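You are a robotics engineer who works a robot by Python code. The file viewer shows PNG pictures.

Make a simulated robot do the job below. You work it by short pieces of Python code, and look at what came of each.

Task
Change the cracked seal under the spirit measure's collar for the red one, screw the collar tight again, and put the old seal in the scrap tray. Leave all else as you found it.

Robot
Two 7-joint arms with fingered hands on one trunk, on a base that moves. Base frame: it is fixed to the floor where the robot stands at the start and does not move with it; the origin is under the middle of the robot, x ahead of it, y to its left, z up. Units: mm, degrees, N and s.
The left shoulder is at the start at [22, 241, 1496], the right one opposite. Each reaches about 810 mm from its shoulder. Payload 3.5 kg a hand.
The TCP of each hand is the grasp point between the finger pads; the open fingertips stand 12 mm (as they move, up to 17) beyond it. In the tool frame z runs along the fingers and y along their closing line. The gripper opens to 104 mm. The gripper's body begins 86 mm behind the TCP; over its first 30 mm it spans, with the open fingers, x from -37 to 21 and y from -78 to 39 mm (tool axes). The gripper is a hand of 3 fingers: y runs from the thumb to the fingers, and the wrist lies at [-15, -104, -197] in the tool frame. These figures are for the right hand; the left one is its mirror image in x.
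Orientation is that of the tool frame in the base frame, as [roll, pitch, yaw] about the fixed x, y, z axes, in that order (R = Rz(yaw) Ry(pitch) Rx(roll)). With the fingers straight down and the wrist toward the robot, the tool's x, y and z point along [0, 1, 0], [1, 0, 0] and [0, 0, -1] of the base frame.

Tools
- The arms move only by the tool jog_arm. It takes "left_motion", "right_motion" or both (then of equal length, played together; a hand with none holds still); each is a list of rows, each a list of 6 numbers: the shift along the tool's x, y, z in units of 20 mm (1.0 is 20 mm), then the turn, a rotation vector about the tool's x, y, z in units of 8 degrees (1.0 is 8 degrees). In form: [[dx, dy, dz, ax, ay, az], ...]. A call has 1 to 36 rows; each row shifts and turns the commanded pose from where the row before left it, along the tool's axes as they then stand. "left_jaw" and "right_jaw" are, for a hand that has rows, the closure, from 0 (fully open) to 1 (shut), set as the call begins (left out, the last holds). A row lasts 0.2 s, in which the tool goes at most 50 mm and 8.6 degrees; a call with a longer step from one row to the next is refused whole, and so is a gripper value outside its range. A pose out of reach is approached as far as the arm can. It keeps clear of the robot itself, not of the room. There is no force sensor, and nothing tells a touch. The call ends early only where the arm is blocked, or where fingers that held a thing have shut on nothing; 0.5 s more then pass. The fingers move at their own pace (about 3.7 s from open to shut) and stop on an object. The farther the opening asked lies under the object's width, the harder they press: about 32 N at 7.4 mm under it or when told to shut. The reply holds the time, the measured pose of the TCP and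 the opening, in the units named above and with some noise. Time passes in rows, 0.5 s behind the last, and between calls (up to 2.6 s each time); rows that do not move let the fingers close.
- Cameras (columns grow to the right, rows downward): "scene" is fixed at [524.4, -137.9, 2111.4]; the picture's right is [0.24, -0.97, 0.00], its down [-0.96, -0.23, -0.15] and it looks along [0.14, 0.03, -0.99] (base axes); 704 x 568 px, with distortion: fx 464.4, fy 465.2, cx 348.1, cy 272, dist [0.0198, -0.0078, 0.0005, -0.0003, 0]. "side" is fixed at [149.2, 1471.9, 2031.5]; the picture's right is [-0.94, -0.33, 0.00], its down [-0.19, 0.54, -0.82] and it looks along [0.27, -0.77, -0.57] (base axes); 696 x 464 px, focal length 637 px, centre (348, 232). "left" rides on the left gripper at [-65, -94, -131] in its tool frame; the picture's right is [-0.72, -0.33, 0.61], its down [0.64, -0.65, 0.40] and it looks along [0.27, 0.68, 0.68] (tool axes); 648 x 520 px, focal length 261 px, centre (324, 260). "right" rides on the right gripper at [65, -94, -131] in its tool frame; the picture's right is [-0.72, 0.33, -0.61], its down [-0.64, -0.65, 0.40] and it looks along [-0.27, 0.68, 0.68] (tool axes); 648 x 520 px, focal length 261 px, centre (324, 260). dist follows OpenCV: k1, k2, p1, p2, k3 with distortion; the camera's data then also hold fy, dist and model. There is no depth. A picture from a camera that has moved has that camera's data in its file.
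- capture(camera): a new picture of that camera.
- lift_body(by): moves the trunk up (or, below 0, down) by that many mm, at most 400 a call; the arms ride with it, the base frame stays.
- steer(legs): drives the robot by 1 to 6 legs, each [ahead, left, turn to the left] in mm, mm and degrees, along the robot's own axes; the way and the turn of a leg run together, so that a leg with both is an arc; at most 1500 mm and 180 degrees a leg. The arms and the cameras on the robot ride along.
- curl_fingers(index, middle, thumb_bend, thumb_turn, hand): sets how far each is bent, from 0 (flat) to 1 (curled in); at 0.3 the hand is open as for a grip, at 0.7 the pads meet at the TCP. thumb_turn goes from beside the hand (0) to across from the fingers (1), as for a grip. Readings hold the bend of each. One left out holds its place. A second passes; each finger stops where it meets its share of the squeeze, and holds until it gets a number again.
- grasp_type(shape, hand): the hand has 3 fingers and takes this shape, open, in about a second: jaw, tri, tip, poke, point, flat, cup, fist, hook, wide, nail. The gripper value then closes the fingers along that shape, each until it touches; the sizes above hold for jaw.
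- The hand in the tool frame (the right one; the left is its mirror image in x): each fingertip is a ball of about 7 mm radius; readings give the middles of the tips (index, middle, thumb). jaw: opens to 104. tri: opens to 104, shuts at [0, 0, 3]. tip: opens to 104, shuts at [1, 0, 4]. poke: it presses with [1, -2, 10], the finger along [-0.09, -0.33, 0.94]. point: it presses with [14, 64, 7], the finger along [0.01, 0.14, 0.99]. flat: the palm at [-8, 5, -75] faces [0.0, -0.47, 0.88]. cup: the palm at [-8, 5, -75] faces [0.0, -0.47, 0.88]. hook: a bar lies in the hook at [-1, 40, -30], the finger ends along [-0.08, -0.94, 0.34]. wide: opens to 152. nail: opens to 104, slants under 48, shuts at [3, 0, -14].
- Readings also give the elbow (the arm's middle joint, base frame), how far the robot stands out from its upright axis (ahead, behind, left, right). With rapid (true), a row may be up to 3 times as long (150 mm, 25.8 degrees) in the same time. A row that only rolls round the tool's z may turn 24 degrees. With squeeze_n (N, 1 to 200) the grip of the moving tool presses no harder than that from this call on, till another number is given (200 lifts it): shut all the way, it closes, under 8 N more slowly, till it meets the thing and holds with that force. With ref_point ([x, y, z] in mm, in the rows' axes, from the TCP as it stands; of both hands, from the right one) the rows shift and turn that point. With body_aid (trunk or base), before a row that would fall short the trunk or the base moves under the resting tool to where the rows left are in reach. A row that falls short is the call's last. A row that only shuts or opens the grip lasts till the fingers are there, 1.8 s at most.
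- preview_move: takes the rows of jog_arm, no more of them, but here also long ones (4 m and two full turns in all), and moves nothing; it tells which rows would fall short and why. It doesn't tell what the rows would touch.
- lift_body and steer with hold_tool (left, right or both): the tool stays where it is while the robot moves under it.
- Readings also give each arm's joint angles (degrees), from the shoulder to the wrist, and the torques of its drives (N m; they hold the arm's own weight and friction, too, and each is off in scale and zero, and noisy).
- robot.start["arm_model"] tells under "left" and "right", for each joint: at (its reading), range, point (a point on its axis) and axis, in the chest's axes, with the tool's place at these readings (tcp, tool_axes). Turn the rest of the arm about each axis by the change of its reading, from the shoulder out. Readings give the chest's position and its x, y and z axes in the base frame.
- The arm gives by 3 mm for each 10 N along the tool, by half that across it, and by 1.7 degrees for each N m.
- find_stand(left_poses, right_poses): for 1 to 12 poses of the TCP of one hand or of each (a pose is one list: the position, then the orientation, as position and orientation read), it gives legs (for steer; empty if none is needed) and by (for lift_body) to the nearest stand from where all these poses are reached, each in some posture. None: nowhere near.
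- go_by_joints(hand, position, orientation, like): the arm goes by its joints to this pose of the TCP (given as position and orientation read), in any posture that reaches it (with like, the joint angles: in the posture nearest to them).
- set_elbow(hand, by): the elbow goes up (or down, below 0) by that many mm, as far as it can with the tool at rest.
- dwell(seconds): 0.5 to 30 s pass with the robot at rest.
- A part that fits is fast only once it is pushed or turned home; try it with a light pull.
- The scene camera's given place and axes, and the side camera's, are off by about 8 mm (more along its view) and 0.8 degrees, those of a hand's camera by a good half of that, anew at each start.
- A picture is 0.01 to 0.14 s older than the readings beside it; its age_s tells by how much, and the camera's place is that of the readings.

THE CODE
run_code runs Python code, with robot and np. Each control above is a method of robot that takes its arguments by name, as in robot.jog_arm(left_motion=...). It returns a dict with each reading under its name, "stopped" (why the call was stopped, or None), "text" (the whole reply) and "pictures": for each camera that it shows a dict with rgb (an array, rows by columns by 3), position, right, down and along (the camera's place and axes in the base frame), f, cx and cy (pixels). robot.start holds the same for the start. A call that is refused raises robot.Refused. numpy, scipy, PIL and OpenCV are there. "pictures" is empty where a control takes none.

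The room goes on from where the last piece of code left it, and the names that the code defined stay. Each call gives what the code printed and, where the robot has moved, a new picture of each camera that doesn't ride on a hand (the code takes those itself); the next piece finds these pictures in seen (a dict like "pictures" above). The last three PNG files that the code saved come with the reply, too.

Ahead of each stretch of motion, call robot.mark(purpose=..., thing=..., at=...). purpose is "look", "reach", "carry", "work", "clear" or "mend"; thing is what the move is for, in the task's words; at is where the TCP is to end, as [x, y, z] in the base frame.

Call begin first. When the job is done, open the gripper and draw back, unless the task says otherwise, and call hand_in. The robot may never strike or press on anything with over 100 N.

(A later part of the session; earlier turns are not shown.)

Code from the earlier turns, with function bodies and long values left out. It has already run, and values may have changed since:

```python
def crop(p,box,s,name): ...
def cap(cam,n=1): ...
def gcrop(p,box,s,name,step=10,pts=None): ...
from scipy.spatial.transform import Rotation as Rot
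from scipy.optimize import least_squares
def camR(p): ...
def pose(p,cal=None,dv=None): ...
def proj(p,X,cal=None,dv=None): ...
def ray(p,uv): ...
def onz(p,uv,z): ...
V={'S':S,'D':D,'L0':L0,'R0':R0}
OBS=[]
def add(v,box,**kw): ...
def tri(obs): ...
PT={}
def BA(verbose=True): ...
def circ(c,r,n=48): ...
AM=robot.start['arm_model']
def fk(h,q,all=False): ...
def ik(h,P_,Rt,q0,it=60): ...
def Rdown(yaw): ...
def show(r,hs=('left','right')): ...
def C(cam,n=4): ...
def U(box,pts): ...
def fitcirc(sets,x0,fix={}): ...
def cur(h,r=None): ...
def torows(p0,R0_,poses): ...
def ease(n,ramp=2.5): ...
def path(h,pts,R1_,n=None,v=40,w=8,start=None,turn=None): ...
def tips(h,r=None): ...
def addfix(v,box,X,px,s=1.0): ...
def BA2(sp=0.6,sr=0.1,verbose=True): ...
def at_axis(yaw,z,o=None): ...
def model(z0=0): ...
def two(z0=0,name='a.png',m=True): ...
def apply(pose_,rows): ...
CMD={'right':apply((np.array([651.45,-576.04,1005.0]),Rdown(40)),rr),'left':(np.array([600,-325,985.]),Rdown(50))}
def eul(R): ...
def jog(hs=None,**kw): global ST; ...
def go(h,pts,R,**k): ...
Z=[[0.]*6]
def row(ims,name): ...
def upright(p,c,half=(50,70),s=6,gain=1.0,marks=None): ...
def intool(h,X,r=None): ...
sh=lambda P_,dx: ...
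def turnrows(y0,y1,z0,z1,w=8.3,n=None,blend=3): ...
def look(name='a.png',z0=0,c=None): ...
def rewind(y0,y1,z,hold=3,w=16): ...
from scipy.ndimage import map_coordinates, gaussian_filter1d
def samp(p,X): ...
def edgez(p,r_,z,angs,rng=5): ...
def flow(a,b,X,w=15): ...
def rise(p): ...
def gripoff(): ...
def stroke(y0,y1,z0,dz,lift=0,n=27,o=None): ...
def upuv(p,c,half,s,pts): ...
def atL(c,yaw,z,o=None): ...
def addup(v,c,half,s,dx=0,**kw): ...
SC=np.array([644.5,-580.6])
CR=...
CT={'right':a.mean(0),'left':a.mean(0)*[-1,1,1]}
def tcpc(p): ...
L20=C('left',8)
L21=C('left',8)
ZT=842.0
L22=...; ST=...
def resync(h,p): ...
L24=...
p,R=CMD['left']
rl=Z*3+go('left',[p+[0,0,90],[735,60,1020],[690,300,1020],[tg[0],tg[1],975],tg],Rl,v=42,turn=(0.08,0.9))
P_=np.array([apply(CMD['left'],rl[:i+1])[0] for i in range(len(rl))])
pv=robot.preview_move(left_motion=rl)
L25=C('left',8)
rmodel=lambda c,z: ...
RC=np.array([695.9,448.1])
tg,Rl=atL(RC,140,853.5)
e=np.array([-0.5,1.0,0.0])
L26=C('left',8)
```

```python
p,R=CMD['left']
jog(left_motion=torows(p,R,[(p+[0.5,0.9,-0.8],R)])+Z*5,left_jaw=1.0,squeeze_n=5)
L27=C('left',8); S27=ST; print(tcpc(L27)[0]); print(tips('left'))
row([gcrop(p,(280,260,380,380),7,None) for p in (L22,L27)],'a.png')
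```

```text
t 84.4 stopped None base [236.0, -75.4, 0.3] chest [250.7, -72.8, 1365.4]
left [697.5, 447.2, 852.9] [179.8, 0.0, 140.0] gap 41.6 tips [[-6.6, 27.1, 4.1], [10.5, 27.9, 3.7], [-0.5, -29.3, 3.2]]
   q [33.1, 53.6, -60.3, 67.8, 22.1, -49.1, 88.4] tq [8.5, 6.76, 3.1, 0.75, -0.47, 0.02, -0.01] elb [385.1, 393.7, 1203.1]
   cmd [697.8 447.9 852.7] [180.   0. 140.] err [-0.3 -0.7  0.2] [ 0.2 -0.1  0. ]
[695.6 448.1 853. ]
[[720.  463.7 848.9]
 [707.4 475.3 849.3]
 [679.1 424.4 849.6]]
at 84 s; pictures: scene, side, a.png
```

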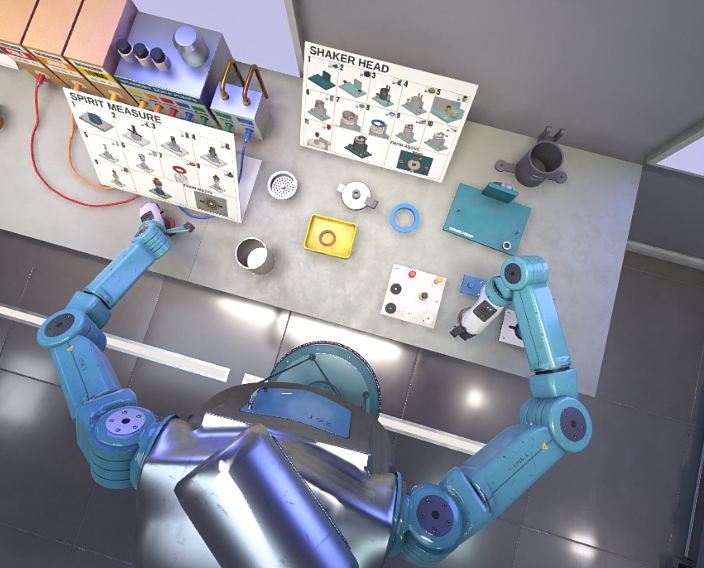

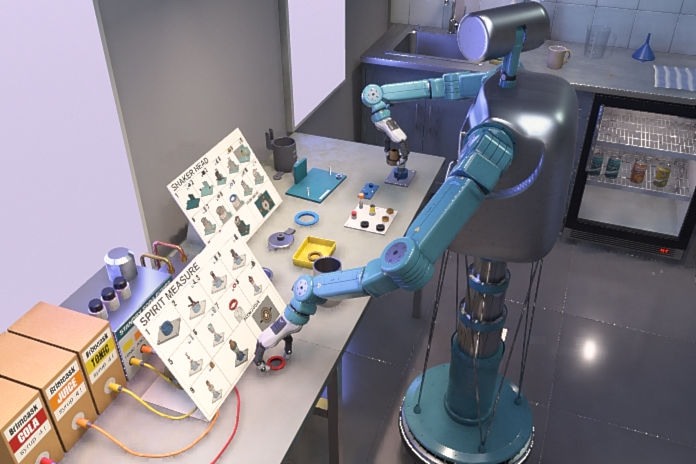

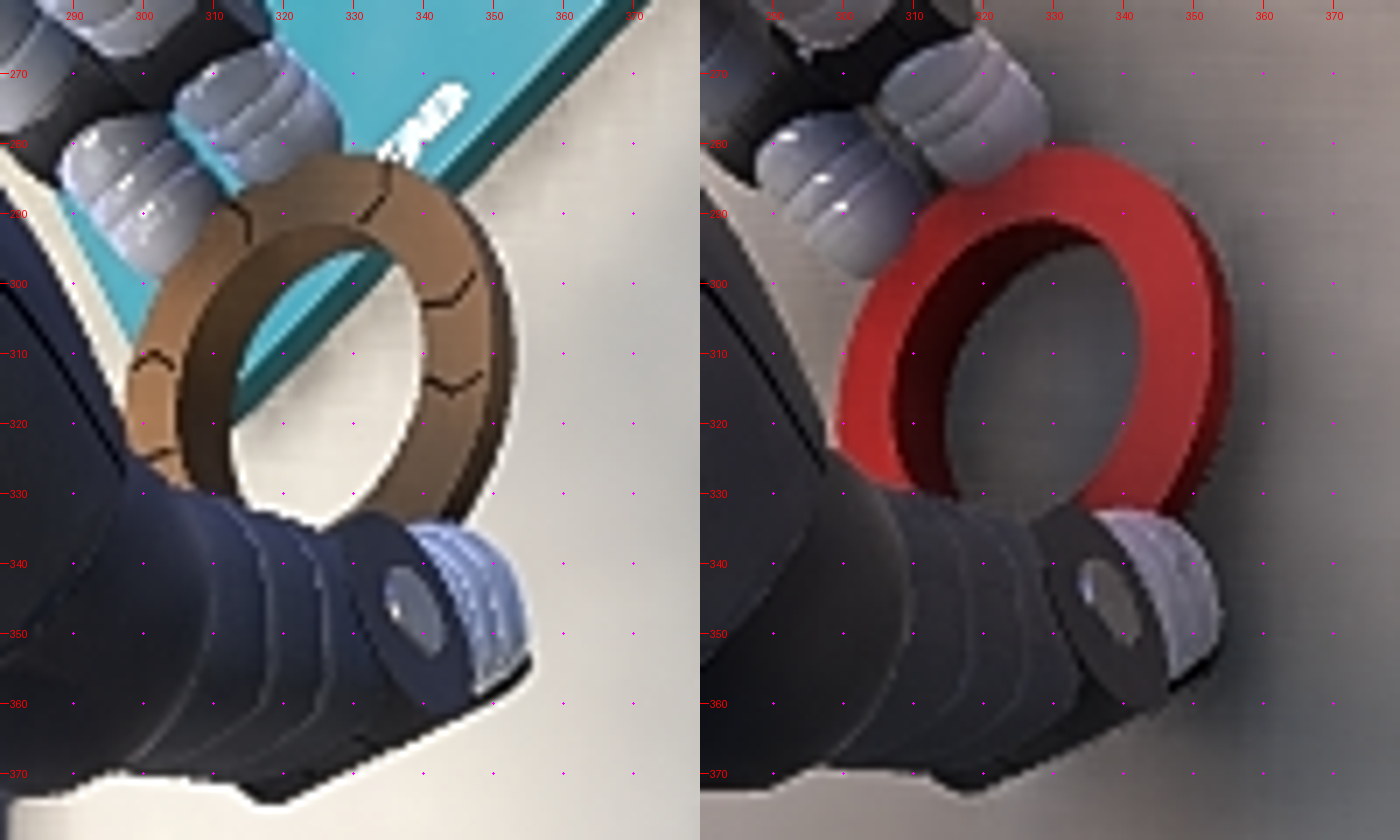

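```python
p,R=CMD['left']
robot.mark(purpose='carry',thing="red seal",at=[643.,-582.,957.])
jog(left_motion=torows(p,R,[(p+[0,0,z],R) for z in (3,9,17,27)]))
L28=C('left',8); S28=ST
row([gcrop(p,(280,260,380,380),7,None) for p in (L27,L28)],'a.png')
p,R=CMD['left']; tg=np.array([643,-582+363,1000.])
rl=go('left',[p+[0,0,90],[675,300,1022],[655,0,1020],tg],Rdown(50),v=40,turn=(0.05,1))
P_=np.array([apply(CMD['left'],rl[:i+1])[0] for i in range(len(rl))]); print(P_)
pv=robot.preview_move(left_motion=rl); print(len(rl),pv['text'])
```

```text
t 85.7 stopped None base [236.0, -75.4, 0.3] chest [250.8, -72.6, 1365.6]
left [697.9, 448.4, 880.3] [179.8, 0.0, 140.0] gap 41.6 tips [[-6.7, 26.4, 4.0], [10.5, 27.9, 3.7], [-0.5, -29.3, 3.2]]
   q [35.1, 57.7, -61.8, 74.1, 24.6, -52.5, 88.8] tq [9.04, 6.8, 3.67, 1.07, -0.61, -0.01, 0.07] elb [378.0, 410.3, 1217.2]
   cmd [697.8 447.9 879.7] [180.   0. 140.] err [0.1 0.5 0.6] [ 0.2 -0.1  0. ]
[[ 697.8  447.5  892.2]
 [ 697.1  443.4  920. ]
 [ 694.8  428.1  955.7]
 [ 690.5  400.5  982.8]
 [ 685.1  365.3  998.7]
 [ 680.3  327.7 1008.1]
 [ 676.2  289.2 1014.2]
 [ 672.6  250.5 1018. ]
 [ 669.4  211.5 1020.2]
 [ 666.5  172.5 1021. ]
 [ 663.9  133.5 1020.8]
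 [ 661.4   94.4 1020. ]
 [ 658.9   55.4 1018.8]
 [ 656.5   16.3 1017. ]
 [ 654.2  -22.7 1014.9]
 [ 651.9  -61.6 1012.5]
 [ 649.6 -100.6 1009.8]
 [ 647.4 -139.6 1006.8]
 [ 645.2 -178.5 1003.6]
 [ 643.7 -206.5 1001.1]
 [ 643.  -219.  1000. ]]
21 every row is in reach
left fingertips at the last pose, as now bent (base frame): [[657.0, -240.0, 997.0], [669.0, -227.0, 997.0], [619.0, -200.0, 998.0]]
at 86 s; pictures: scene, side, a.png
```

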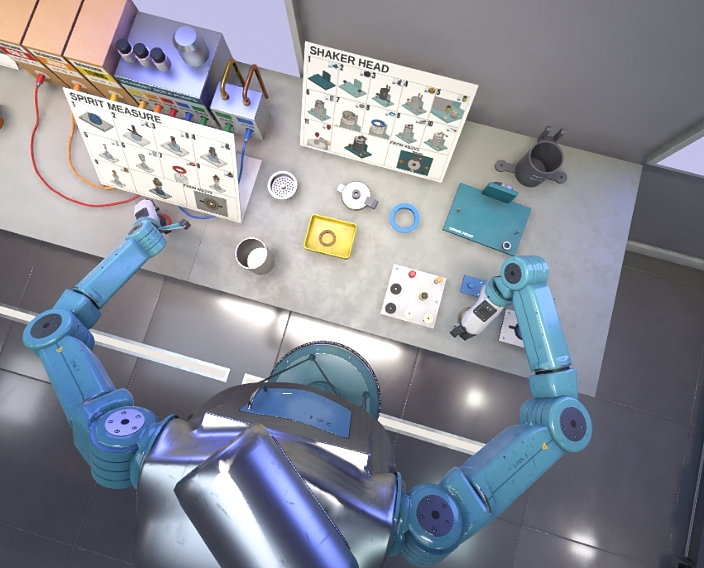

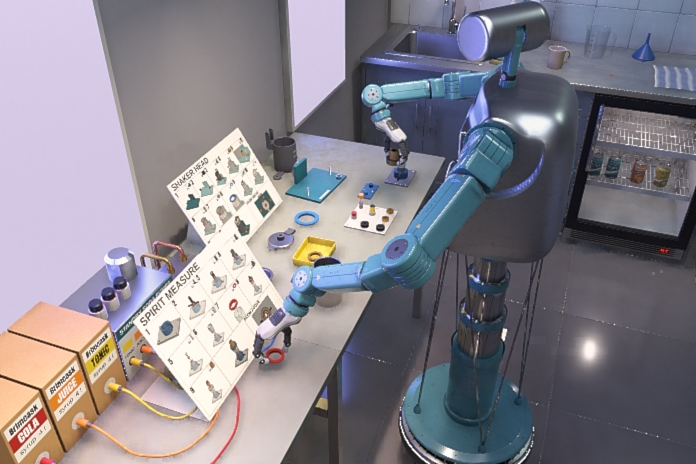

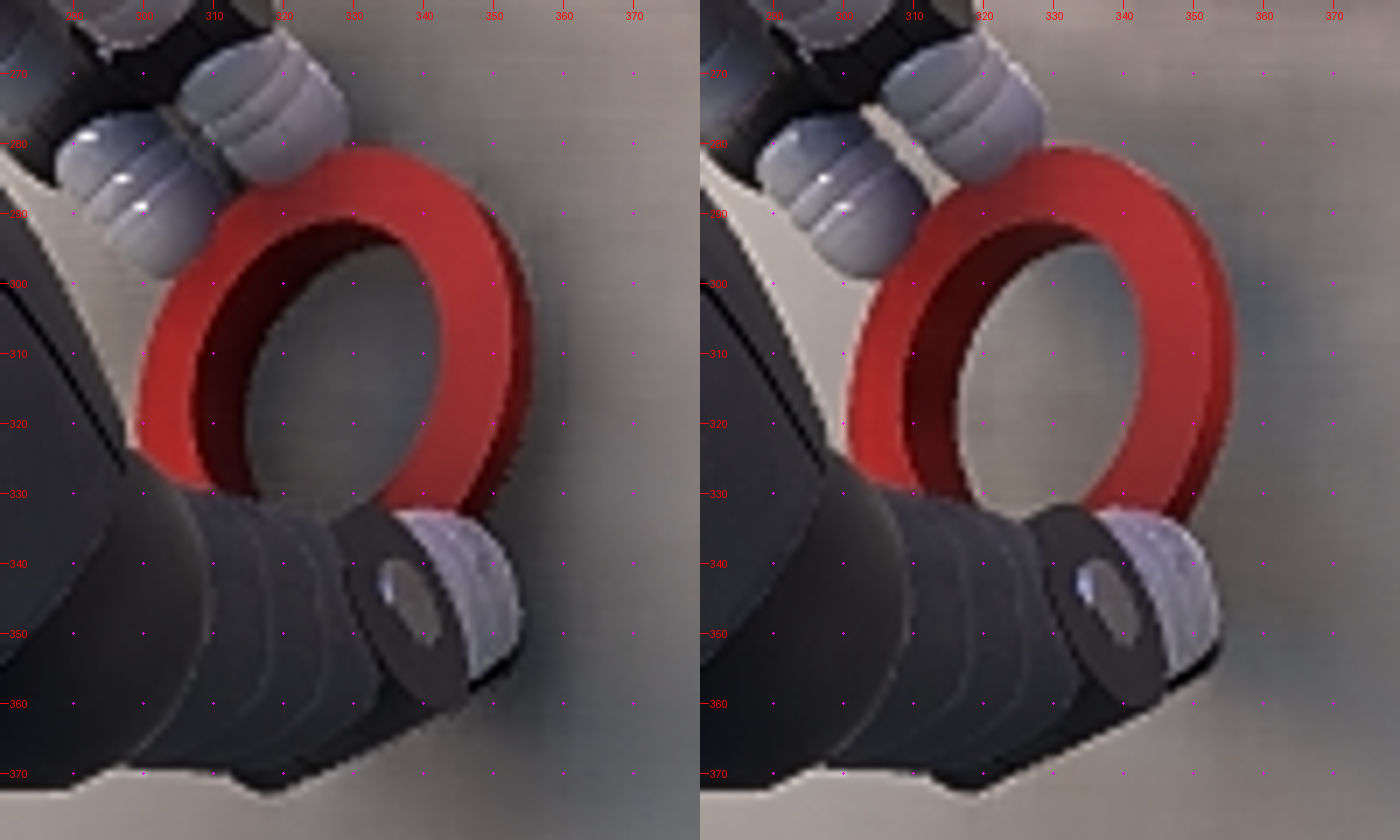

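```python
def toolview(p):
    q={k:p[k] for k in('rgb','f','cx','cy','cam')}; h=p['cam']
    q['position']=CT[h]; q['right'],q['down'],q['along']=CR[h].T; return q
def ringpts(x,r_,dz,angs):
    R=Rot.from_rotvec(np.radians([x[3],x[4],0])).as_matrix(); a=np.radians(angs)
    return x[:3]+np.c_[r_*np.cos(a),r_*np.sin(a),0*a+dz]@R.T
def fitrings(p,x0,rings,rng=(3,2,1.5),prior=None,chan=None):
    x=np.array(x0,float); im=p['rgb'].astype(float)
    for w in rng:
        E=[]
        for r_,dz,angs in rings:
            angs=np.array(angs,float); uv=proj(p,ringpts(x,r_,dz,angs)); t=proj(p,ringpts(x,r_,dz,angs+1))-uv; t/=np.linalg.norm(t,axis=1)[:,None]; nrm=np.c_[-t[:,1],t[:,0]]
            s=np.arange(-w-2,w+2.01,0.1); Q=uv[:,None]+s[None,:,None]*nrm[:,None]
            v=0
            for k in(-1,0,1):
                QQ=Q+k*t[:,None]; v=v+np.stack([map_coordinates(im[...,c],[QQ[...,1],QQ[...,0]],order=1) for c in range(3)],-1)
            g=np.linalg.norm(gaussian_filter1d(v,5,axis=1,order=1),axis=2); g[:,np.abs(s)>w]=0
            E.append((r_,dz,angs,uv+s[g.argmax(1)][:,None]*nrm,nrm))
        def f(y):
            r=[((proj(p,ringpts(y,r_,dz,a))-e)*n).sum(1)/0.3 for r_,dz,a,e,n in E]
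            if prior is not None: r.append((y-np.array(x0))/np.array(prior))
            return np.concatenate(r)
        s=least_squares(f,x,loss='cauchy'); x=s.x
    return x,round(float(np.median(np.abs(s.fun))*0.3),2)
seal_r=[(23.5,0,list(range(-5,56,5))+list(range(120,245,5))),(15.7,0,range(-5,235,5)),(15.7,8,range(0,115,5)),(23.5,4,range(180,245,5))]
for n,p in(('L20',L20),('L21',L21),('L22',L22),('L24',L24),('L27',L27),('L28',L28)):
    print(n,fitrings(toolview(p),[1,-0.5,2.5 if n<'L25' else 3.3,0,0],seal_r,rng=(2,1.5,1.2)))
```

```text
L20 (array([ 2.3, -2.2, -0.3,  1.4, -1.3]), 0.26)
L21 (array([ 1.6, -2.2, -0.3,  1.3, -1.3]), 0.2)
L22 (array([ 2.3, -2.6, -0.5,  1.1, -1.8]), 0.18)
L24 (array([ 1.4, -4.4, -2.6,  1.3,  0.2]), 0.16)
L27 (array([ 0.9, -2.6,  0.7,  0.9, -1.3]), 0.19)
L28 (array([ 1.2, -2.3,  2. , -0.6, -4.2]), 0.19)
at 86 s; pictures: none, as the robot has not moved
```

```python
ST=robot.dwell(seconds=1.0)
L29=C('left',8)
for n,p in(('L28',L28),('L29',L29)):
    print(n,fitrings(toolview(p),[1,-0.5,4,0,-3],seal_r,rng=(2,1.5,1.2)))
print(flow(L28,L29,[(304,318),(330,287),(350,305),(310,300)],11))
```

```text
L28 (array([ 1.2, -2.2,  2.1, -0.6, -4.1]), 0.19)
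L29 (array([ 1.2, -2.2,  2.1, -0.6, -4.2]), 0.18)
[[0.02, 0.02], [-0.04, -0.01], [0.03, 0.27], [0.04, -0.04]]
at 87 s; pictures: scene, side
```

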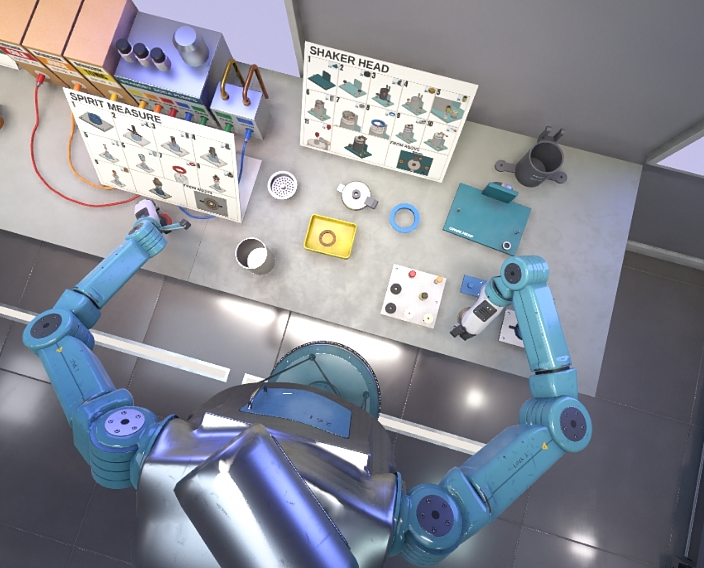

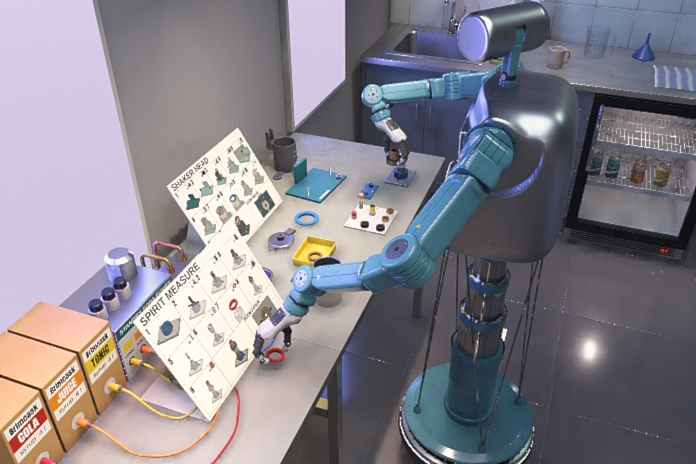

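```python
robot.mark(purpose='carry',thing="red seal",at=[643.,-582.,957.])
jog(left_motion=rl)
L30=C('left',6); x,q=fitrings(toolview(L30),[1,-2,2.2,0,-3],seal_r,rng=(2,1.5,1.2)); print(x,q)
if ST['stopped'] is None and q<0.35 and abs(x[4])<10 and ST['left_finger_gap']>35:
    ST=robot.steer(legs=[[0,-363,0]]); show(ST)
L31=C('left',8); R31=C('right',6); resync('left',L31); resync('right',R31); print(CMD['left'][0],CMD['right'][0])
print(fitrings(toolview(L31),[1,-2,2.2,0,-3],seal_r,rng=(2,1.5,1.2)))
gmodel=np.vstack([circ([*SC,949.7],23.5),circ([*SC,949.7],21)])
upright(L31,[*SC,955],(60,75),8,1.0,np.vstack([gmodel,list(PT.values())])).save('a.png')
```

```text
t 91.4 stopped None base [236.0, -75.4, 0.3] chest [250.7, -72.6, 1365.6]
left [642.2, -219.2, 1002.7] [-180.0, 0.3, 49.7] gap 39.8 tips [[-6.7, 26.4, 4.0], [10.5, 27.9, 3.7], [-0.5, -29.3, 3.2]]
   q [55.9, -1.3, -81.5, 86.4, 27.4, -68.4, 46.4] tq [10.41, -3.44, 3.88, 2.47, -0.55, 0.69, 0.07] elb [517.6, 131.8, 1191.4]
   cmd [ 643. -219. 1000.] [180.   0.  50.] err [-0.8 -0.2  2.7] [-0.2  0.2 -0.3]
[ 1.9 -1.8  4.  -2.5 -4.3] 0.18
t 94.9 stopped stopped in leg 1: the held thing left the tool; the commanded pose is now the measured one base [236.8, -436.2, 0.4] chest [252.2, -434.3, 1365.5]
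left [645.2, -580.4, 1003.5] [179.9, -0.3, 50.0] gap 0.3 tips [[-6.1, 3.2, 3.6], [9.9, 1.8, 4.2], [0.4, -5.7, 2.9]]
   q [55.9, -1.4, -81.7, 86.4, 26.9, -68.7, 46.6] tq [10.8, -3.07, 3.77, 2.62, -0.43, 0.56, 0.01] elb [514.4, -228.9, 1192.8]
right [624.4, -753.0, 1020.7] [179.8, -0.2, -119.8] gap 46.6 tips [[6.2, 26.9, 3.8], [-11.0, 26.9, 2.8], [0.7, -37.0, 3.2]]
   q [56.3, 49.1, -61.6, 78.5, 99.0, -106.7, -121.6] tq [11.25, 4.18, 4.78, 1.39, 0.36, -0.3, 0.07] elb [461.1, -885.6, 1248.1]
[ 645.5 -580.2 1002.4] [ 623.5 -752.7 1020.5]
(array([ -2.7,  -6.8,  -4. ,  -1.2, -10.8]), 0.64)
at 95 s; pictures: scene, side, a.png
```

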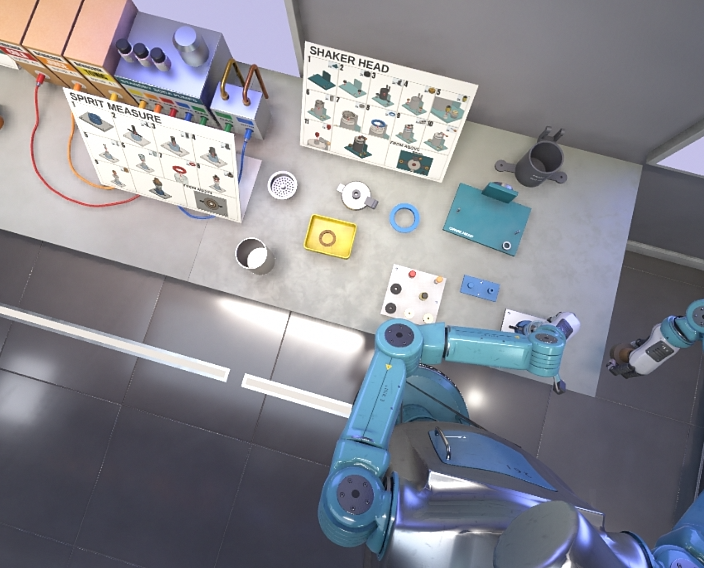

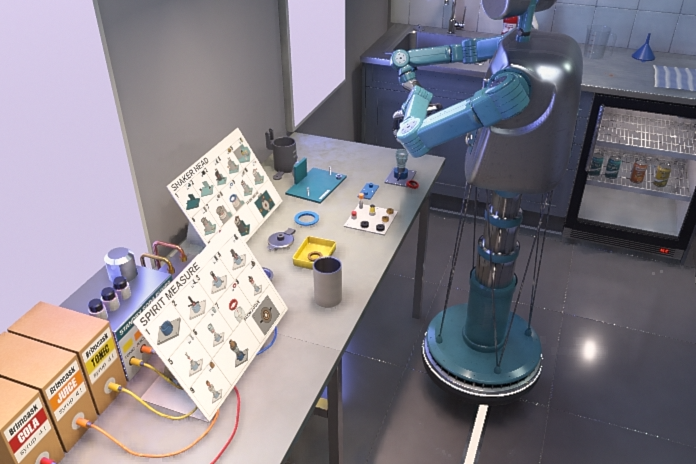

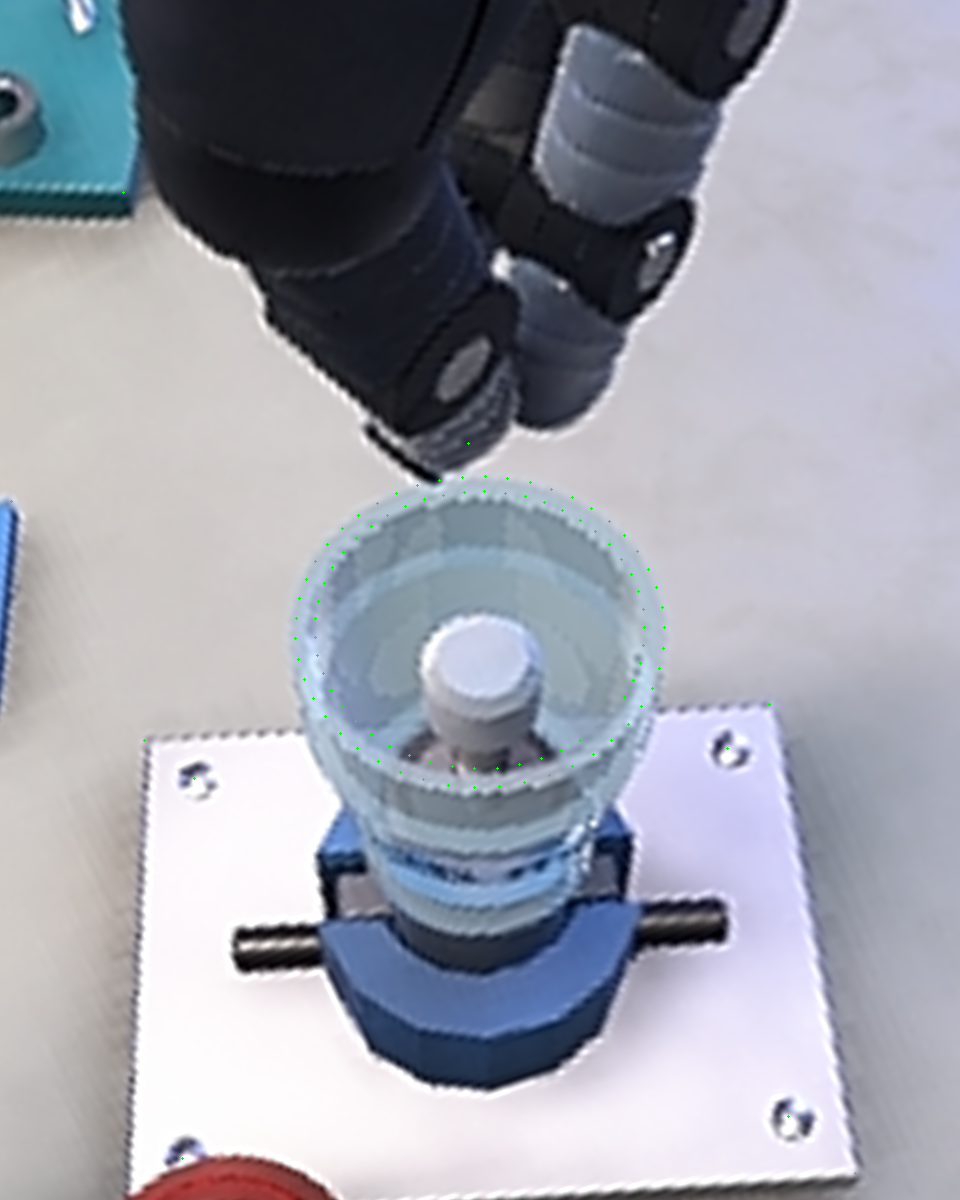

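```python
print(ST['text'][-400:])
D31=C('side',6); S31=C('scene',4)
crop(L31,(0,0,648,520),2,'a.png')
row([upright(L31,[590,-535,850],(50,50),9,1.2),gcrop(D31,(385,160,430,205),16,None)],'b.png')
crop(R31,(0,0,648,520),2,'c.png')
```

```text
, -0.3, 0.07]
right_elbow: [461.1, -885.6, 1248.1]
trunk travel left (down, up): [-460.0, 294.0]
robot x, y, heading: [236.8, -436.2, 0.4]
stands out: [537.0, 240.0, 294.0, 524.0]
chest position: [252.2, -434.3, 1365.5]
chest axes: [[0.9993, 0.0097, -0.0353], [-0.0097, 1.0, 0.0001], [0.0353, 0.0003, 0.9994]]
stopped in leg 1: the held thing left the tool; the commanded pose is now the measured one
at 95 s; pictures: a.png, b.png, c.png
```

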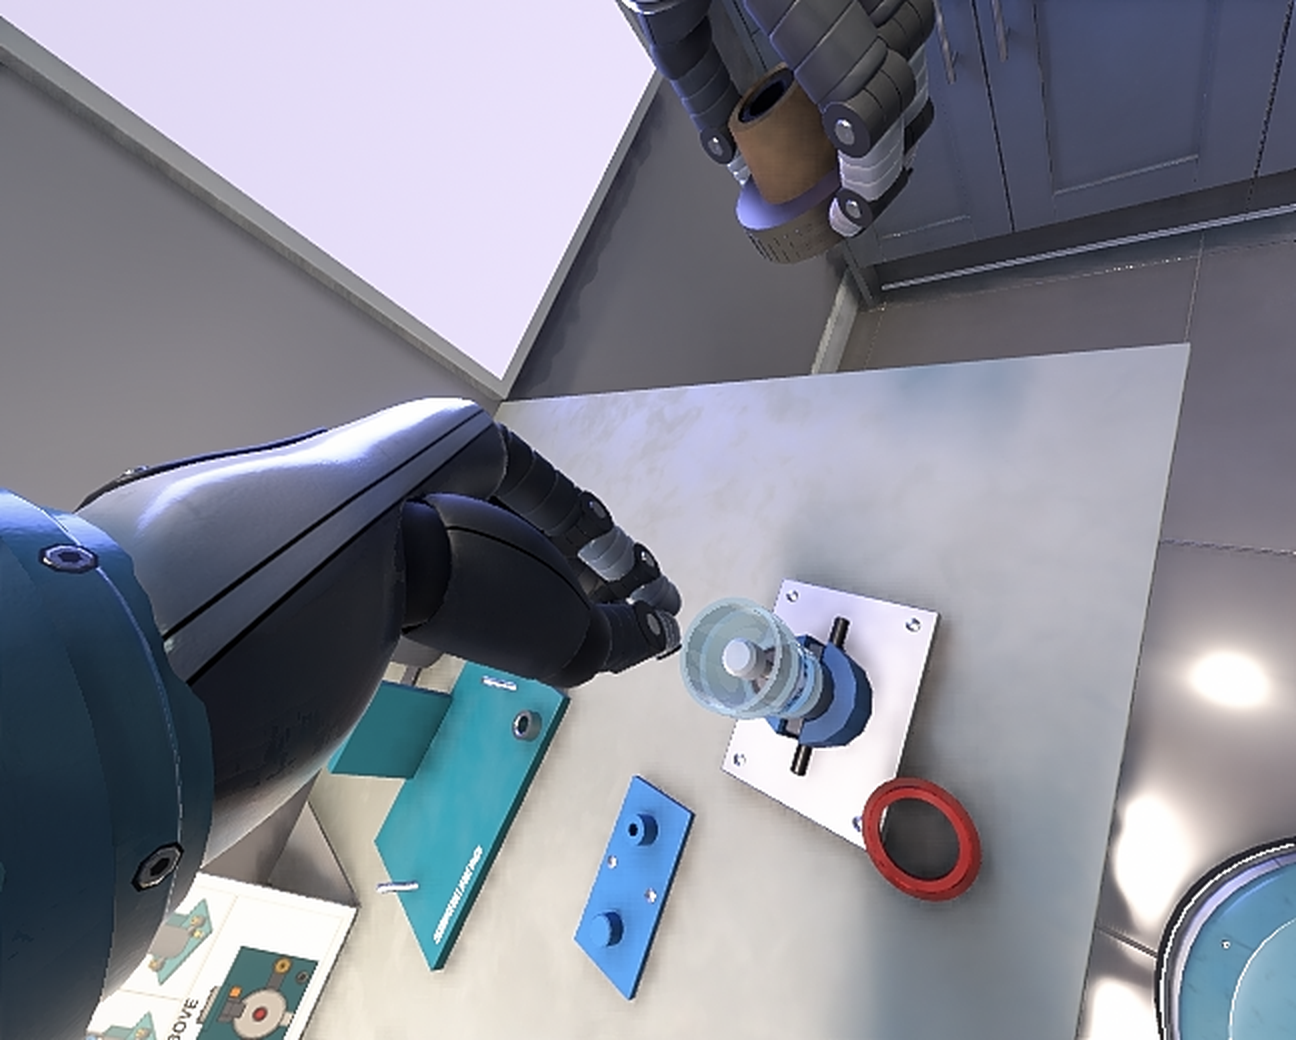

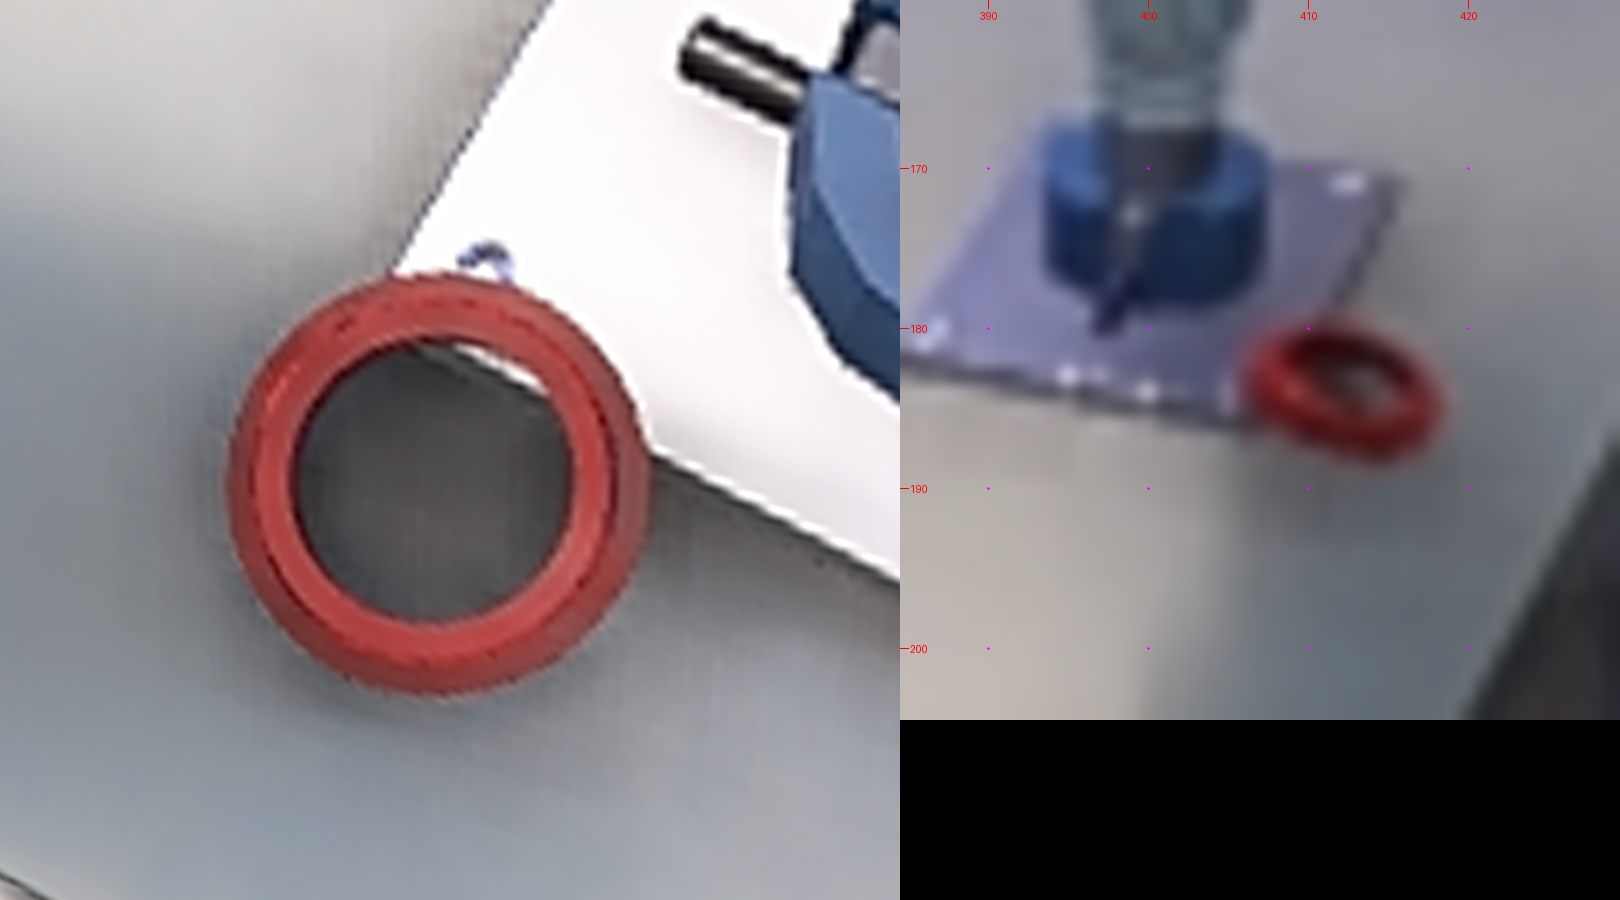

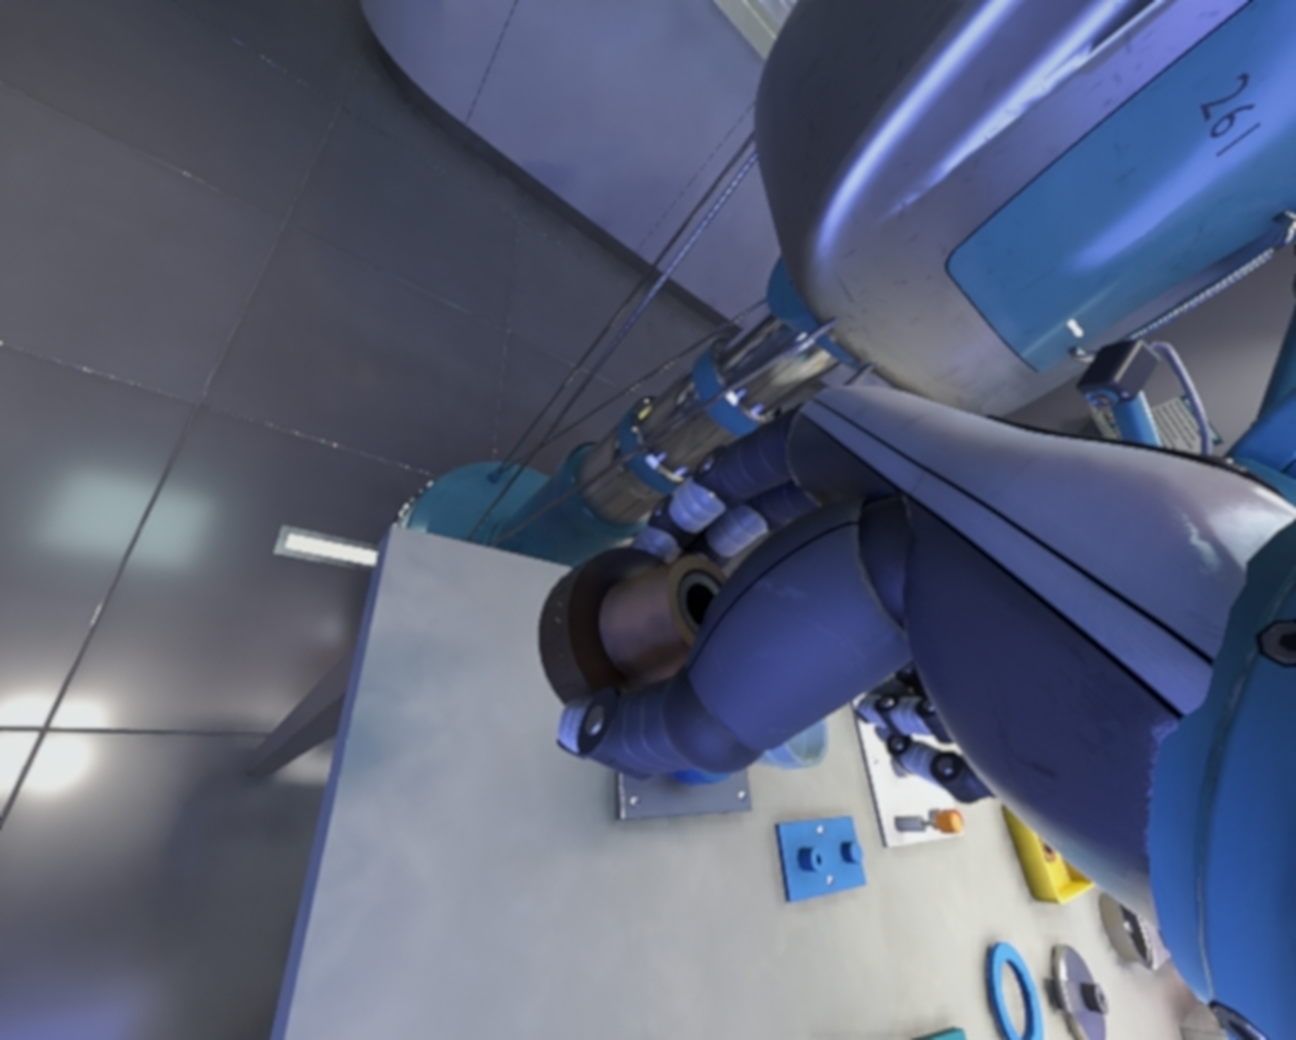

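```python
L32=C('left',12); V['L32']=L32
addup('L32',[*SC,955],(60,75),8,MA=(146,741),MB=(773,706),MC=(858,1172),MSA=(197,779),MSB=(731,749),MSC=(791,1119))
def refine(p,obs,sp=0.5,sr=0.08):
    X=np.array([PT[k] for k,_ in obs]); uv=np.array([u for _,u in obs])
    s=least_squares(lambda d:np.r_[((proj(p,X,None,d)-uv)/0.4).ravel(),d[:3]/sp,d[3:]/sr],np.zeros(6)); p['dv']=s.x; return s.x.round(2).tolist()
c_=[590,-535,850]
po=upuv(L32,c_,(50,50),9,[(227,485),(438,273),(650,485),(438,697),(289,336),(587,336),(289,635),(587,635)])
pi_=upuv(L32,c_,(50,50),9,[(290,480),(433,338),(576,480),(433,623),(332,379),(534,379),(332,581),(534,581)])
print(refine(L32,[(k,uv) for v,k,uv in OBS if v=='L32']))
def ringdist(p,uv,x,r_,dz):
    t,d=ray(p,uv); R=Rot.from_rotvec(np.radians([x[3],x[4],0])).as_matrix(); c=x[:3]+R[:,2]*dz
    X=t+d*((c-t)@R[:,2])/(d@R[:,2]); return np.linalg.norm(X-c)-r_
for ty in(-6,-8.3,-11,-14):
    def full(y): return np.array([y[0],y[1],ZT+23.5*np.sin(np.radians(-ty)),0,ty])
    s=least_squares(lambda y:[ringdist(L32,u,full(y),y[2],4) for u in po]+[ringdist(L32,u,full(y),y[3],3) for u in pi_],[590,-530,23.5,15.7]); x=full(s.x)
    print(ty,x,s.x[2:],np.std(s.fun).round(2),'h at plate edge',x[2]+(601.3-x[0])*np.tan(np.radians(-ty)))
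print(PT['MD'],PT['MSD'],L32['position'])
ty=-8.3; s=least_squares(lambda y:[ringdist(L32,u,full(y),y[2],4) for u in po]+[ringdist(L32,u,full(y),y[3],3) for u in pi_],[590,-530,23.5,15.7]); XR=full(s.x)
A=np.arange(0,360,10)
rm=lambda x: np.vstack([ringpts(x,23.5,0,A),ringpts(x,23.5,4,A),ringpts(x,19.8,8,A),ringpts(x,15.7,8,A)])
row([upright(L32,c_,(40,40),10,1.2,rm(XR)),gcrop(D31,(398,172,424,196),30,None,pts=proj(D31,np.vstack([rm(XR),PT['MD'],PT['MC']])))],'b.png')
```

```text
[0.06, 0.23, 0.03, 0.02, -0.01, 0.03]
-6 [ 587.  -534.5  844.5    0.    -6. ] [23.7 16.1] 0.3 h at plate edge 845.9552879567519
-8.3 [ 586.9 -534.6  845.4    0.    -8.3] [23.6 16. ] 0.3 h at plate edge 847.4899659614081
-11 [ 586.8 -534.7  846.5    0.   -11. ] [23.5 15.9] 0.29 h at plate edge 849.3052339020526
-14 [ 586.6 -534.8  847.7    0.   -14. ] [23.4 15.8] 0.29 h at plate edge 851.3405628639988
[ 601.8 -518.6  846.9] [ 611.1 -528.4  848.4] [ 531.6 -570.1 1132.3]
at 95 s; pictures: b.png
```

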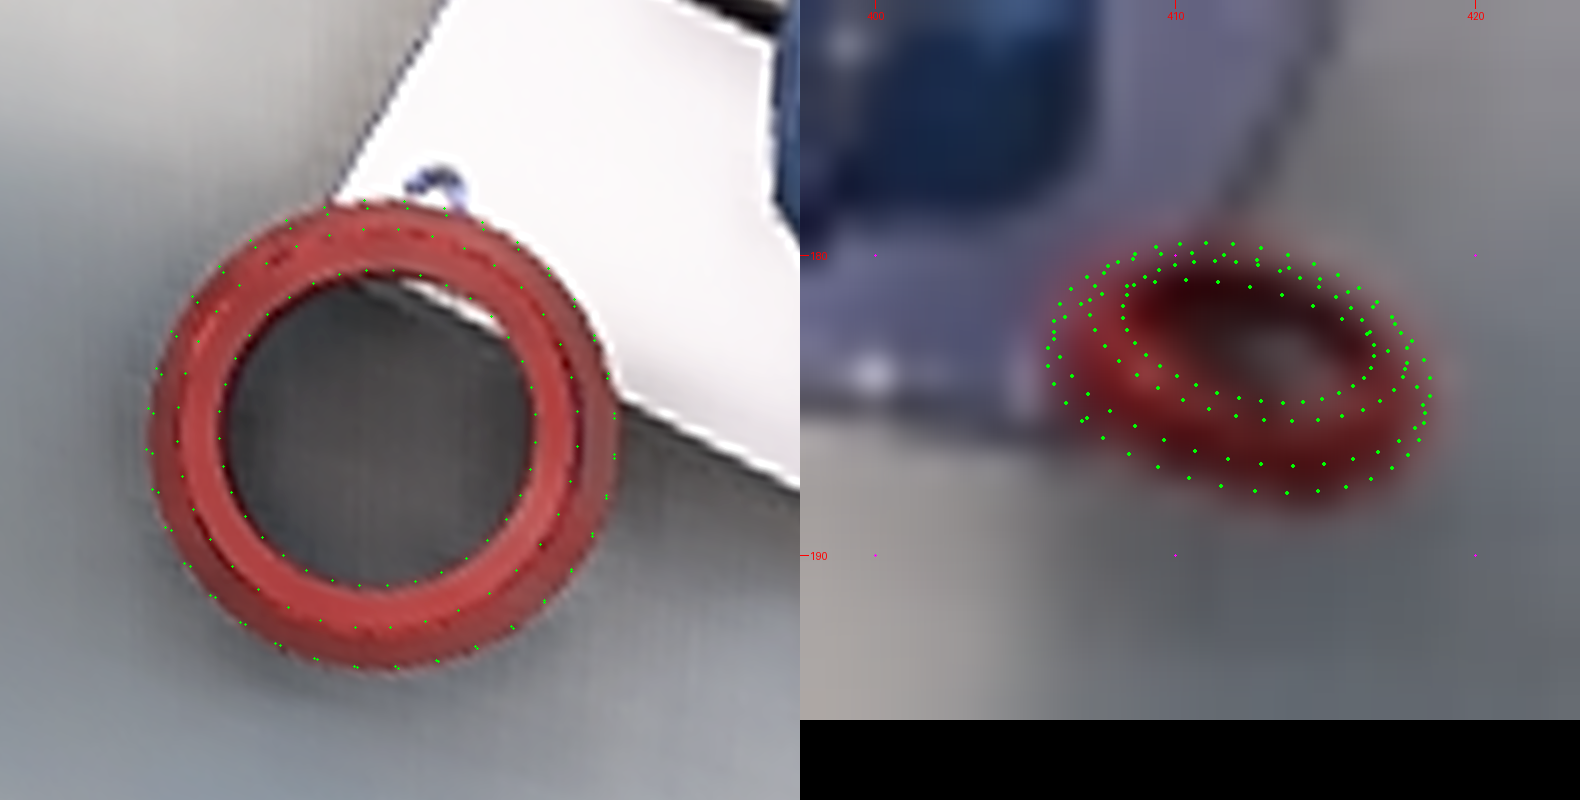

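```python
def chest(r=None):
    r=r or ST; return np.array(r['chest position']),np.array(r['chest axes']).T
def ikpath(h,poses,q):
    c,Rc=chest(); out=[]
    for p,R in poses:
        q,e,pts=ik(h,Rc.T@(p-c),Rc.T@R,q,16); out.append((q,e,pts@Rc.T+c))
        if e>3: break
    return out
def lin(a,b,n):
    rv=Rot.from_matrix(b[1]@a[1].T).as_rotvec(); return [(a[0]+(b[0]-a[0])*u,Rot.from_rotvec(rv*u).as_matrix()@a[1]) for u in np.linspace(0,1,n+1)[1:]],np.degrees(np.linalg.norm(rv))
pick=(np.array([594,-517,900.]),Rdown(158)); seat=(np.array([644,-581,1000.]),Rdown(50))
qr=ikpath('right',lin(CMD['right'],pick,10)[0],ST['right_joint angles'])[-1][0]; print(qr)
def margin(h,q): rg=np.array(AM[h]['range']); return np.minimum(q-rg[:,0],rg[:,1]-q).min()
def frames(az,el,ro,sg):
    z=np.array([np.cos(np.radians(el))*np.cos(np.radians(az)),np.cos(np.radians(el))*np.sin(np.radians(az)),np.sin(np.radians(el))])
    f=np.cross(z,[0,0,1]); f/=np.linalg.norm(f); u=np.cross(f,z)
    y=f*np.cos(np.radians(ro))+u*np.sin(np.radians(ro)); Rr=np.c_[np.cross(y,z),y,z]
    y2=f*np.cos(np.radians(ro+sg*90))+u*np.sin(np.radians(ro+sg*90)); return Rr,np.c_[np.cross(y2,-z),y2,-z]
res=[]
for H in([660,-440,1000],[660,-440,1060]):
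  H=np.array(H,float)
  for az in(70,90,110):
    for el in(-20,0,20):
        for ro,sg in((0,1),(0,-1),(30,-1),(45,-1),(60,-1),(90,-1),(-45,1)):
            Rr,Rl=frames(az,el,ro,sg)
            pr_,ar=lin(pick,(H-Rr@[-1,-19,3.7],Rr),8); pl_,al=lin(seat,(H-Rl@[1,-1,3.7],Rl),8)
            a=ikpath('right',pr_,qr)
            if a[-1][1]>3: continue
            b=ikpath('left',pl_,ST['left_joint angles'])
            if b[-1][1]>3: continue
            res.append((round(ar+al),H[2],az,el,ro,sg,round(ar),round(al),round(min(margin('right',o[0]) for o in a)),round(min(margin('left',o[0]) for o in b)),a[-1][2][5].round(),a[-1][2][3].round(),b[-1][2][5].round(),b[-1][2][3].round(),round(a[-1][0][5]),round(b[-1][0][5])))
res.sort(key=lambda r:r[0])
for r_ in res[:45]: print(*r_)
```

```text
[ 33.1  39.6 -67.9 104.3  50.6 -45.5 -11.6]
181 1000.0 70 -20 90 -1 70 111 33 25 [ 599. -650.  988.] [ 342. -722. 1073.] [ 626. -232.  918.] [ 417. -192. 1100.] -60 -75
181 1060.0 70 -20 90 -1 70 111 34 29 [ 599. -650. 1048.] [ 338. -747. 1077.] [ 626. -232.  978.] [ 377. -158. 1084.] -50 -61
182 1000.0 70 0 90 -1 90 92 22 29 [ 604. -634.  915.] [ 382. -665. 1082.] [ 631. -216.  986.] [ 389. -127. 1094.] -89 -52
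182 1060.0 70 0 90 -1 90 92 25 29 [ 604. -634.  975.] [ 345. -677. 1070.] [ 631. -216. 1046.] [ 385.  -96. 1102.] -76 -45
182 1060.0 70 20 90 -1 110 72 9 28 [ 619. -595.  911.] [ 416. -633. 1100.] [ 629. -223. 1115.] [ 415.  -44. 1145.] -106 -30
188 1000.0 90 -20 90 -1 73 115 31 31 [ 674. -658.  988.] [ 426. -715. 1106.] [ 557. -256.  918.] [ 445. -113. 1131.] -82 63
188 1060.0 90 -20 90 -1 73 115 31 31 [ 674. -658. 1048.] [ 412. -741. 1103.] [ 557. -256.  978.] [ 449.  -68. 1155.] -73 53
189 1060.0 90 0 90 -1 92 97 20 30 [ 674. -641.  975.] [ 430. -682. 1105.] [ 557. -239. 1046.] [ 410.  -27. 1154.] -95 20
192 1000.0 70 -20 60 -1 75 117 31 28 [ 557. -633.  993.] [ 297. -708. 1065.] [ 638. -217.  968.] [ 399. -146. 1095.] -41 -62
192 1000.0 110 20 0 1 117 75 21 30 [ 643. -642.  918.] [ 445. -669. 1114.] [ 597. -225.  971.] [ 391.  -91. 1107.] -79 52
192 1060.0 70 -20 60 -1 75 117 37 28 [ 557. -633. 1053.] [ 298. -738. 1070.] [ 638. -217. 1028.] [ 386. -116. 1096.] -30 -55
192 1060.0 110 20 0 1 117 75 29 30 [ 643. -642.  978.] [ 394. -709. 1089.] [ 597. -224. 1031.] [ 392.  -57. 1124.] -63 41
193 1000.0 110 0 0 1 100 94 36 23 [ 648. -658.  986.] [ 404. -735. 1098.] [ 605. -246.  897.] [ 422. -197. 1103.] -55 92
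193 1060.0 110 0 0 1 100 94 38 31 [ 648. -658. 1046.] [ 398. -768. 1104.] [ 605. -246.  957.] [ 380. -142. 1087.] -47 72
194 1000.0 70 0 60 -1 93 100 19 27 [ 563. -618.  919.] [ 327. -651. 1067.] [ 638. -218. 1040.] [ 398.  -92. 1110.] -70 -45
194 1000.0 90 -20 60 -1 70 124 32 29 [ 629. -657.  993.] [ 375. -730. 1084.] [ 563. -238.  968.] [ 323. -138. 1072.] -60 -37
194 1060.0 70 0 60 -1 93 100 21 27 [ 563. -618.  979.] [ 299. -661. 1063.] [ 638. -218. 1100.] [ 401.  -70. 1121.] -58 -45
194 1060.0 90 -20 60 -1 70 124 33 29 [ 629. -657. 1053.] [ 370. -756. 1089.] [ 563. -238. 1028.] [ 323. -104. 1080.] -51 -28
196 1060.0 70 20 60 -1 112 84 12 27 [ 576. -581.  915.] [ 351. -616. 1077.] [ 629. -242. 1166.] [ 421.  -56. 1141.] -85 -49
199 1000.0 90 0 60 -1 90 109 24 28 [ 629. -641.  919.] [ 415. -670. 1096.] [ 563. -239. 1040.] [ 364.  -56. 1112.] -86 -13
199 1060.0 90 0 60 -1 90 109 25 28 [ 629. -641.  979.] [ 372. -690. 1078.] [ 563. -239. 1099.] [ 351.  -57. 1107.] -72 -25
201 1060.0 110 -20 90 -1 80 120 15 31 [ 748. -640. 1048.] [ 496. -692. 1158.] [ 500. -302.  978.] [ 294. -136. 1068.] -100 30
203 1000.0 70 -20 45 -1 81 122 31 27 [ 540. -623. 1003.] [ 280. -707. 1064.] [ 654. -214.  991.] [ 409. -136. 1102.] -29 -63
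203 1000.0 90 -20 45 -1 73 130 35 28 [ 609. -653. 1003.] [ 355. -741. 1080.] [ 577. -230.  991.] [ 337. -116. 1080.] -47 -37
203 1000.0 110 -20 60 -1 71 132 30 30 [ 705. -654.  993.] [ 466. -698. 1131.] [ 500. -283.  968.] [ 337.  -89. 1088.] -85 24
203 1060.0 70 -20 45 -1 81 122 38 27 [ 540. -623. 1063.] [ 289. -748. 1071.] [ 654. -214. 1051.] [ 400. -108. 1105.] -17 -59
203 1060.0 90 -20 45 -1 73 130 38 28 [ 609. -653. 1063.] [ 357. -771. 1090.] [ 577. -230. 1051.] [ 339.  -87. 1090.] -38 -31
203 1060.0 110 -20 60 -1 71 132 31 30 [ 705. -654. 1053.] [ 446. -732. 1121.] [ 500. -283. 1028.] [ 287. -107. 1075.] -75 4
204 1000.0 70 0 45 -1 98 107 18 26 [ 544. -612.  930.] [ 301. -646. 1064.] [ 651. -223. 1063.] [ 409.  -92. 1115.] -59 -52
204 1060.0 70 0 45 -1 98 107 21 26 [ 544. -612.  990.] [ 278. -659. 1062.] [ 651. -223. 1123.] [ 412.  -76. 1125.] -47 -54
205 1000.0 110 20 -45 1 133 71 38 29 [ 664. -658.  979.] [ 429. -732. 1110.] [ 526. -257.  991.] [ 302. -112. 1075.] -63 22
205 1060.0 110 20 -45 1 133 71 42 29 [ 664. -658. 1039.] [ 420. -769. 1116.] [ 526. -257. 1051.] [ 306.  -88. 1083.] -56 10
206 1060.0 90 20 60 -1 110 96 16 27 [ 629. -601.  915.] [ 428. -638. 1106.] [ 563. -265. 1166.] [ 372.  -68. 1109.] -99 -50
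207 1000.0 90 20 0 1 123 84 24 31 [ 575. -624.  918.] [ 345. -673. 1070.] [ 674. -216.  971.] [ 488. -133. 1164.] -57 80
207 1060.0 90 20 0 1 123 84 28 31 [ 575. -624.  978.] [ 319. -697. 1066.] [ 674. -216. 1031.] [ 497.  -80. 1200.] -44 68
208 1000.0 70 20 45 -1 115 93 12 26 [ 556. -578.  865.] [ 405. -622. 1096.] [ 639. -254. 1128.] [ 421.  -79. 1128.] -95 -55
208 1060.0 70 20 45 -1 115 93 11 26 [ 556. -578.  925.] [ 320. -611. 1072.] [ 639. -254. 1188.] [ 432.  -72. 1140.] -73 -63
209 1000.0 90 0 45 -1 92 117 25 27 [ 610. -641.  930.] [ 376. -679. 1079.] [ 577. -239. 1063.] [ 354.  -74. 1099.] -72 -32
209 1000.0 110 -20 45 -1 70 139 34 29 [ 685. -657. 1003.] [ 437. -722. 1113.] [ 510. -271.  991.] [ 370.  -61. 1112.] -71 20
209 1060.0 90 0 0 1 108 100 42 18 [ 575. -641. 1046.] [ 335. -780. 1087.] [ 674. -239.  957.] [ 475. -175. 1143.] -21 97
209 1060.0 90 0 45 -1 92 117 27 27 [ 609. -641.  990.] [ 348. -699. 1072.] [ 577. -239. 1123.] [ 355.  -69. 1102.] -60 -40
209 1060.0 110 -20 45 -1 70 139 34 29 [ 685. -657. 1063.] [ 427. -752. 1115.] [ 510. -271. 1051.] [ 281. -111. 1074.] -63 -12
211 1060.0 110 0 60 -1 91 120 20 29 [ 700. -639.  979.] [ 468. -674. 1132.] [ 500. -284. 1099.] [ 268. -132. 1068.] -95 -30
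213 1000.0 90 20 -45 1 143 70 39 30 [ 590. -646.  979.] [ 357. -759. 1086.] [ 597. -223.  991.] [ 443.  -58. 1157.] -37 42
213 1000.0 110 0 -45 1 122 91 45 31 [ 663. -653. 1050.] [ 425. -782. 1125.] [ 532. -273.  917.] [ 323. -164. 1068.] -49 54
at 95 s; pictures: none, as the robot has not moved
```

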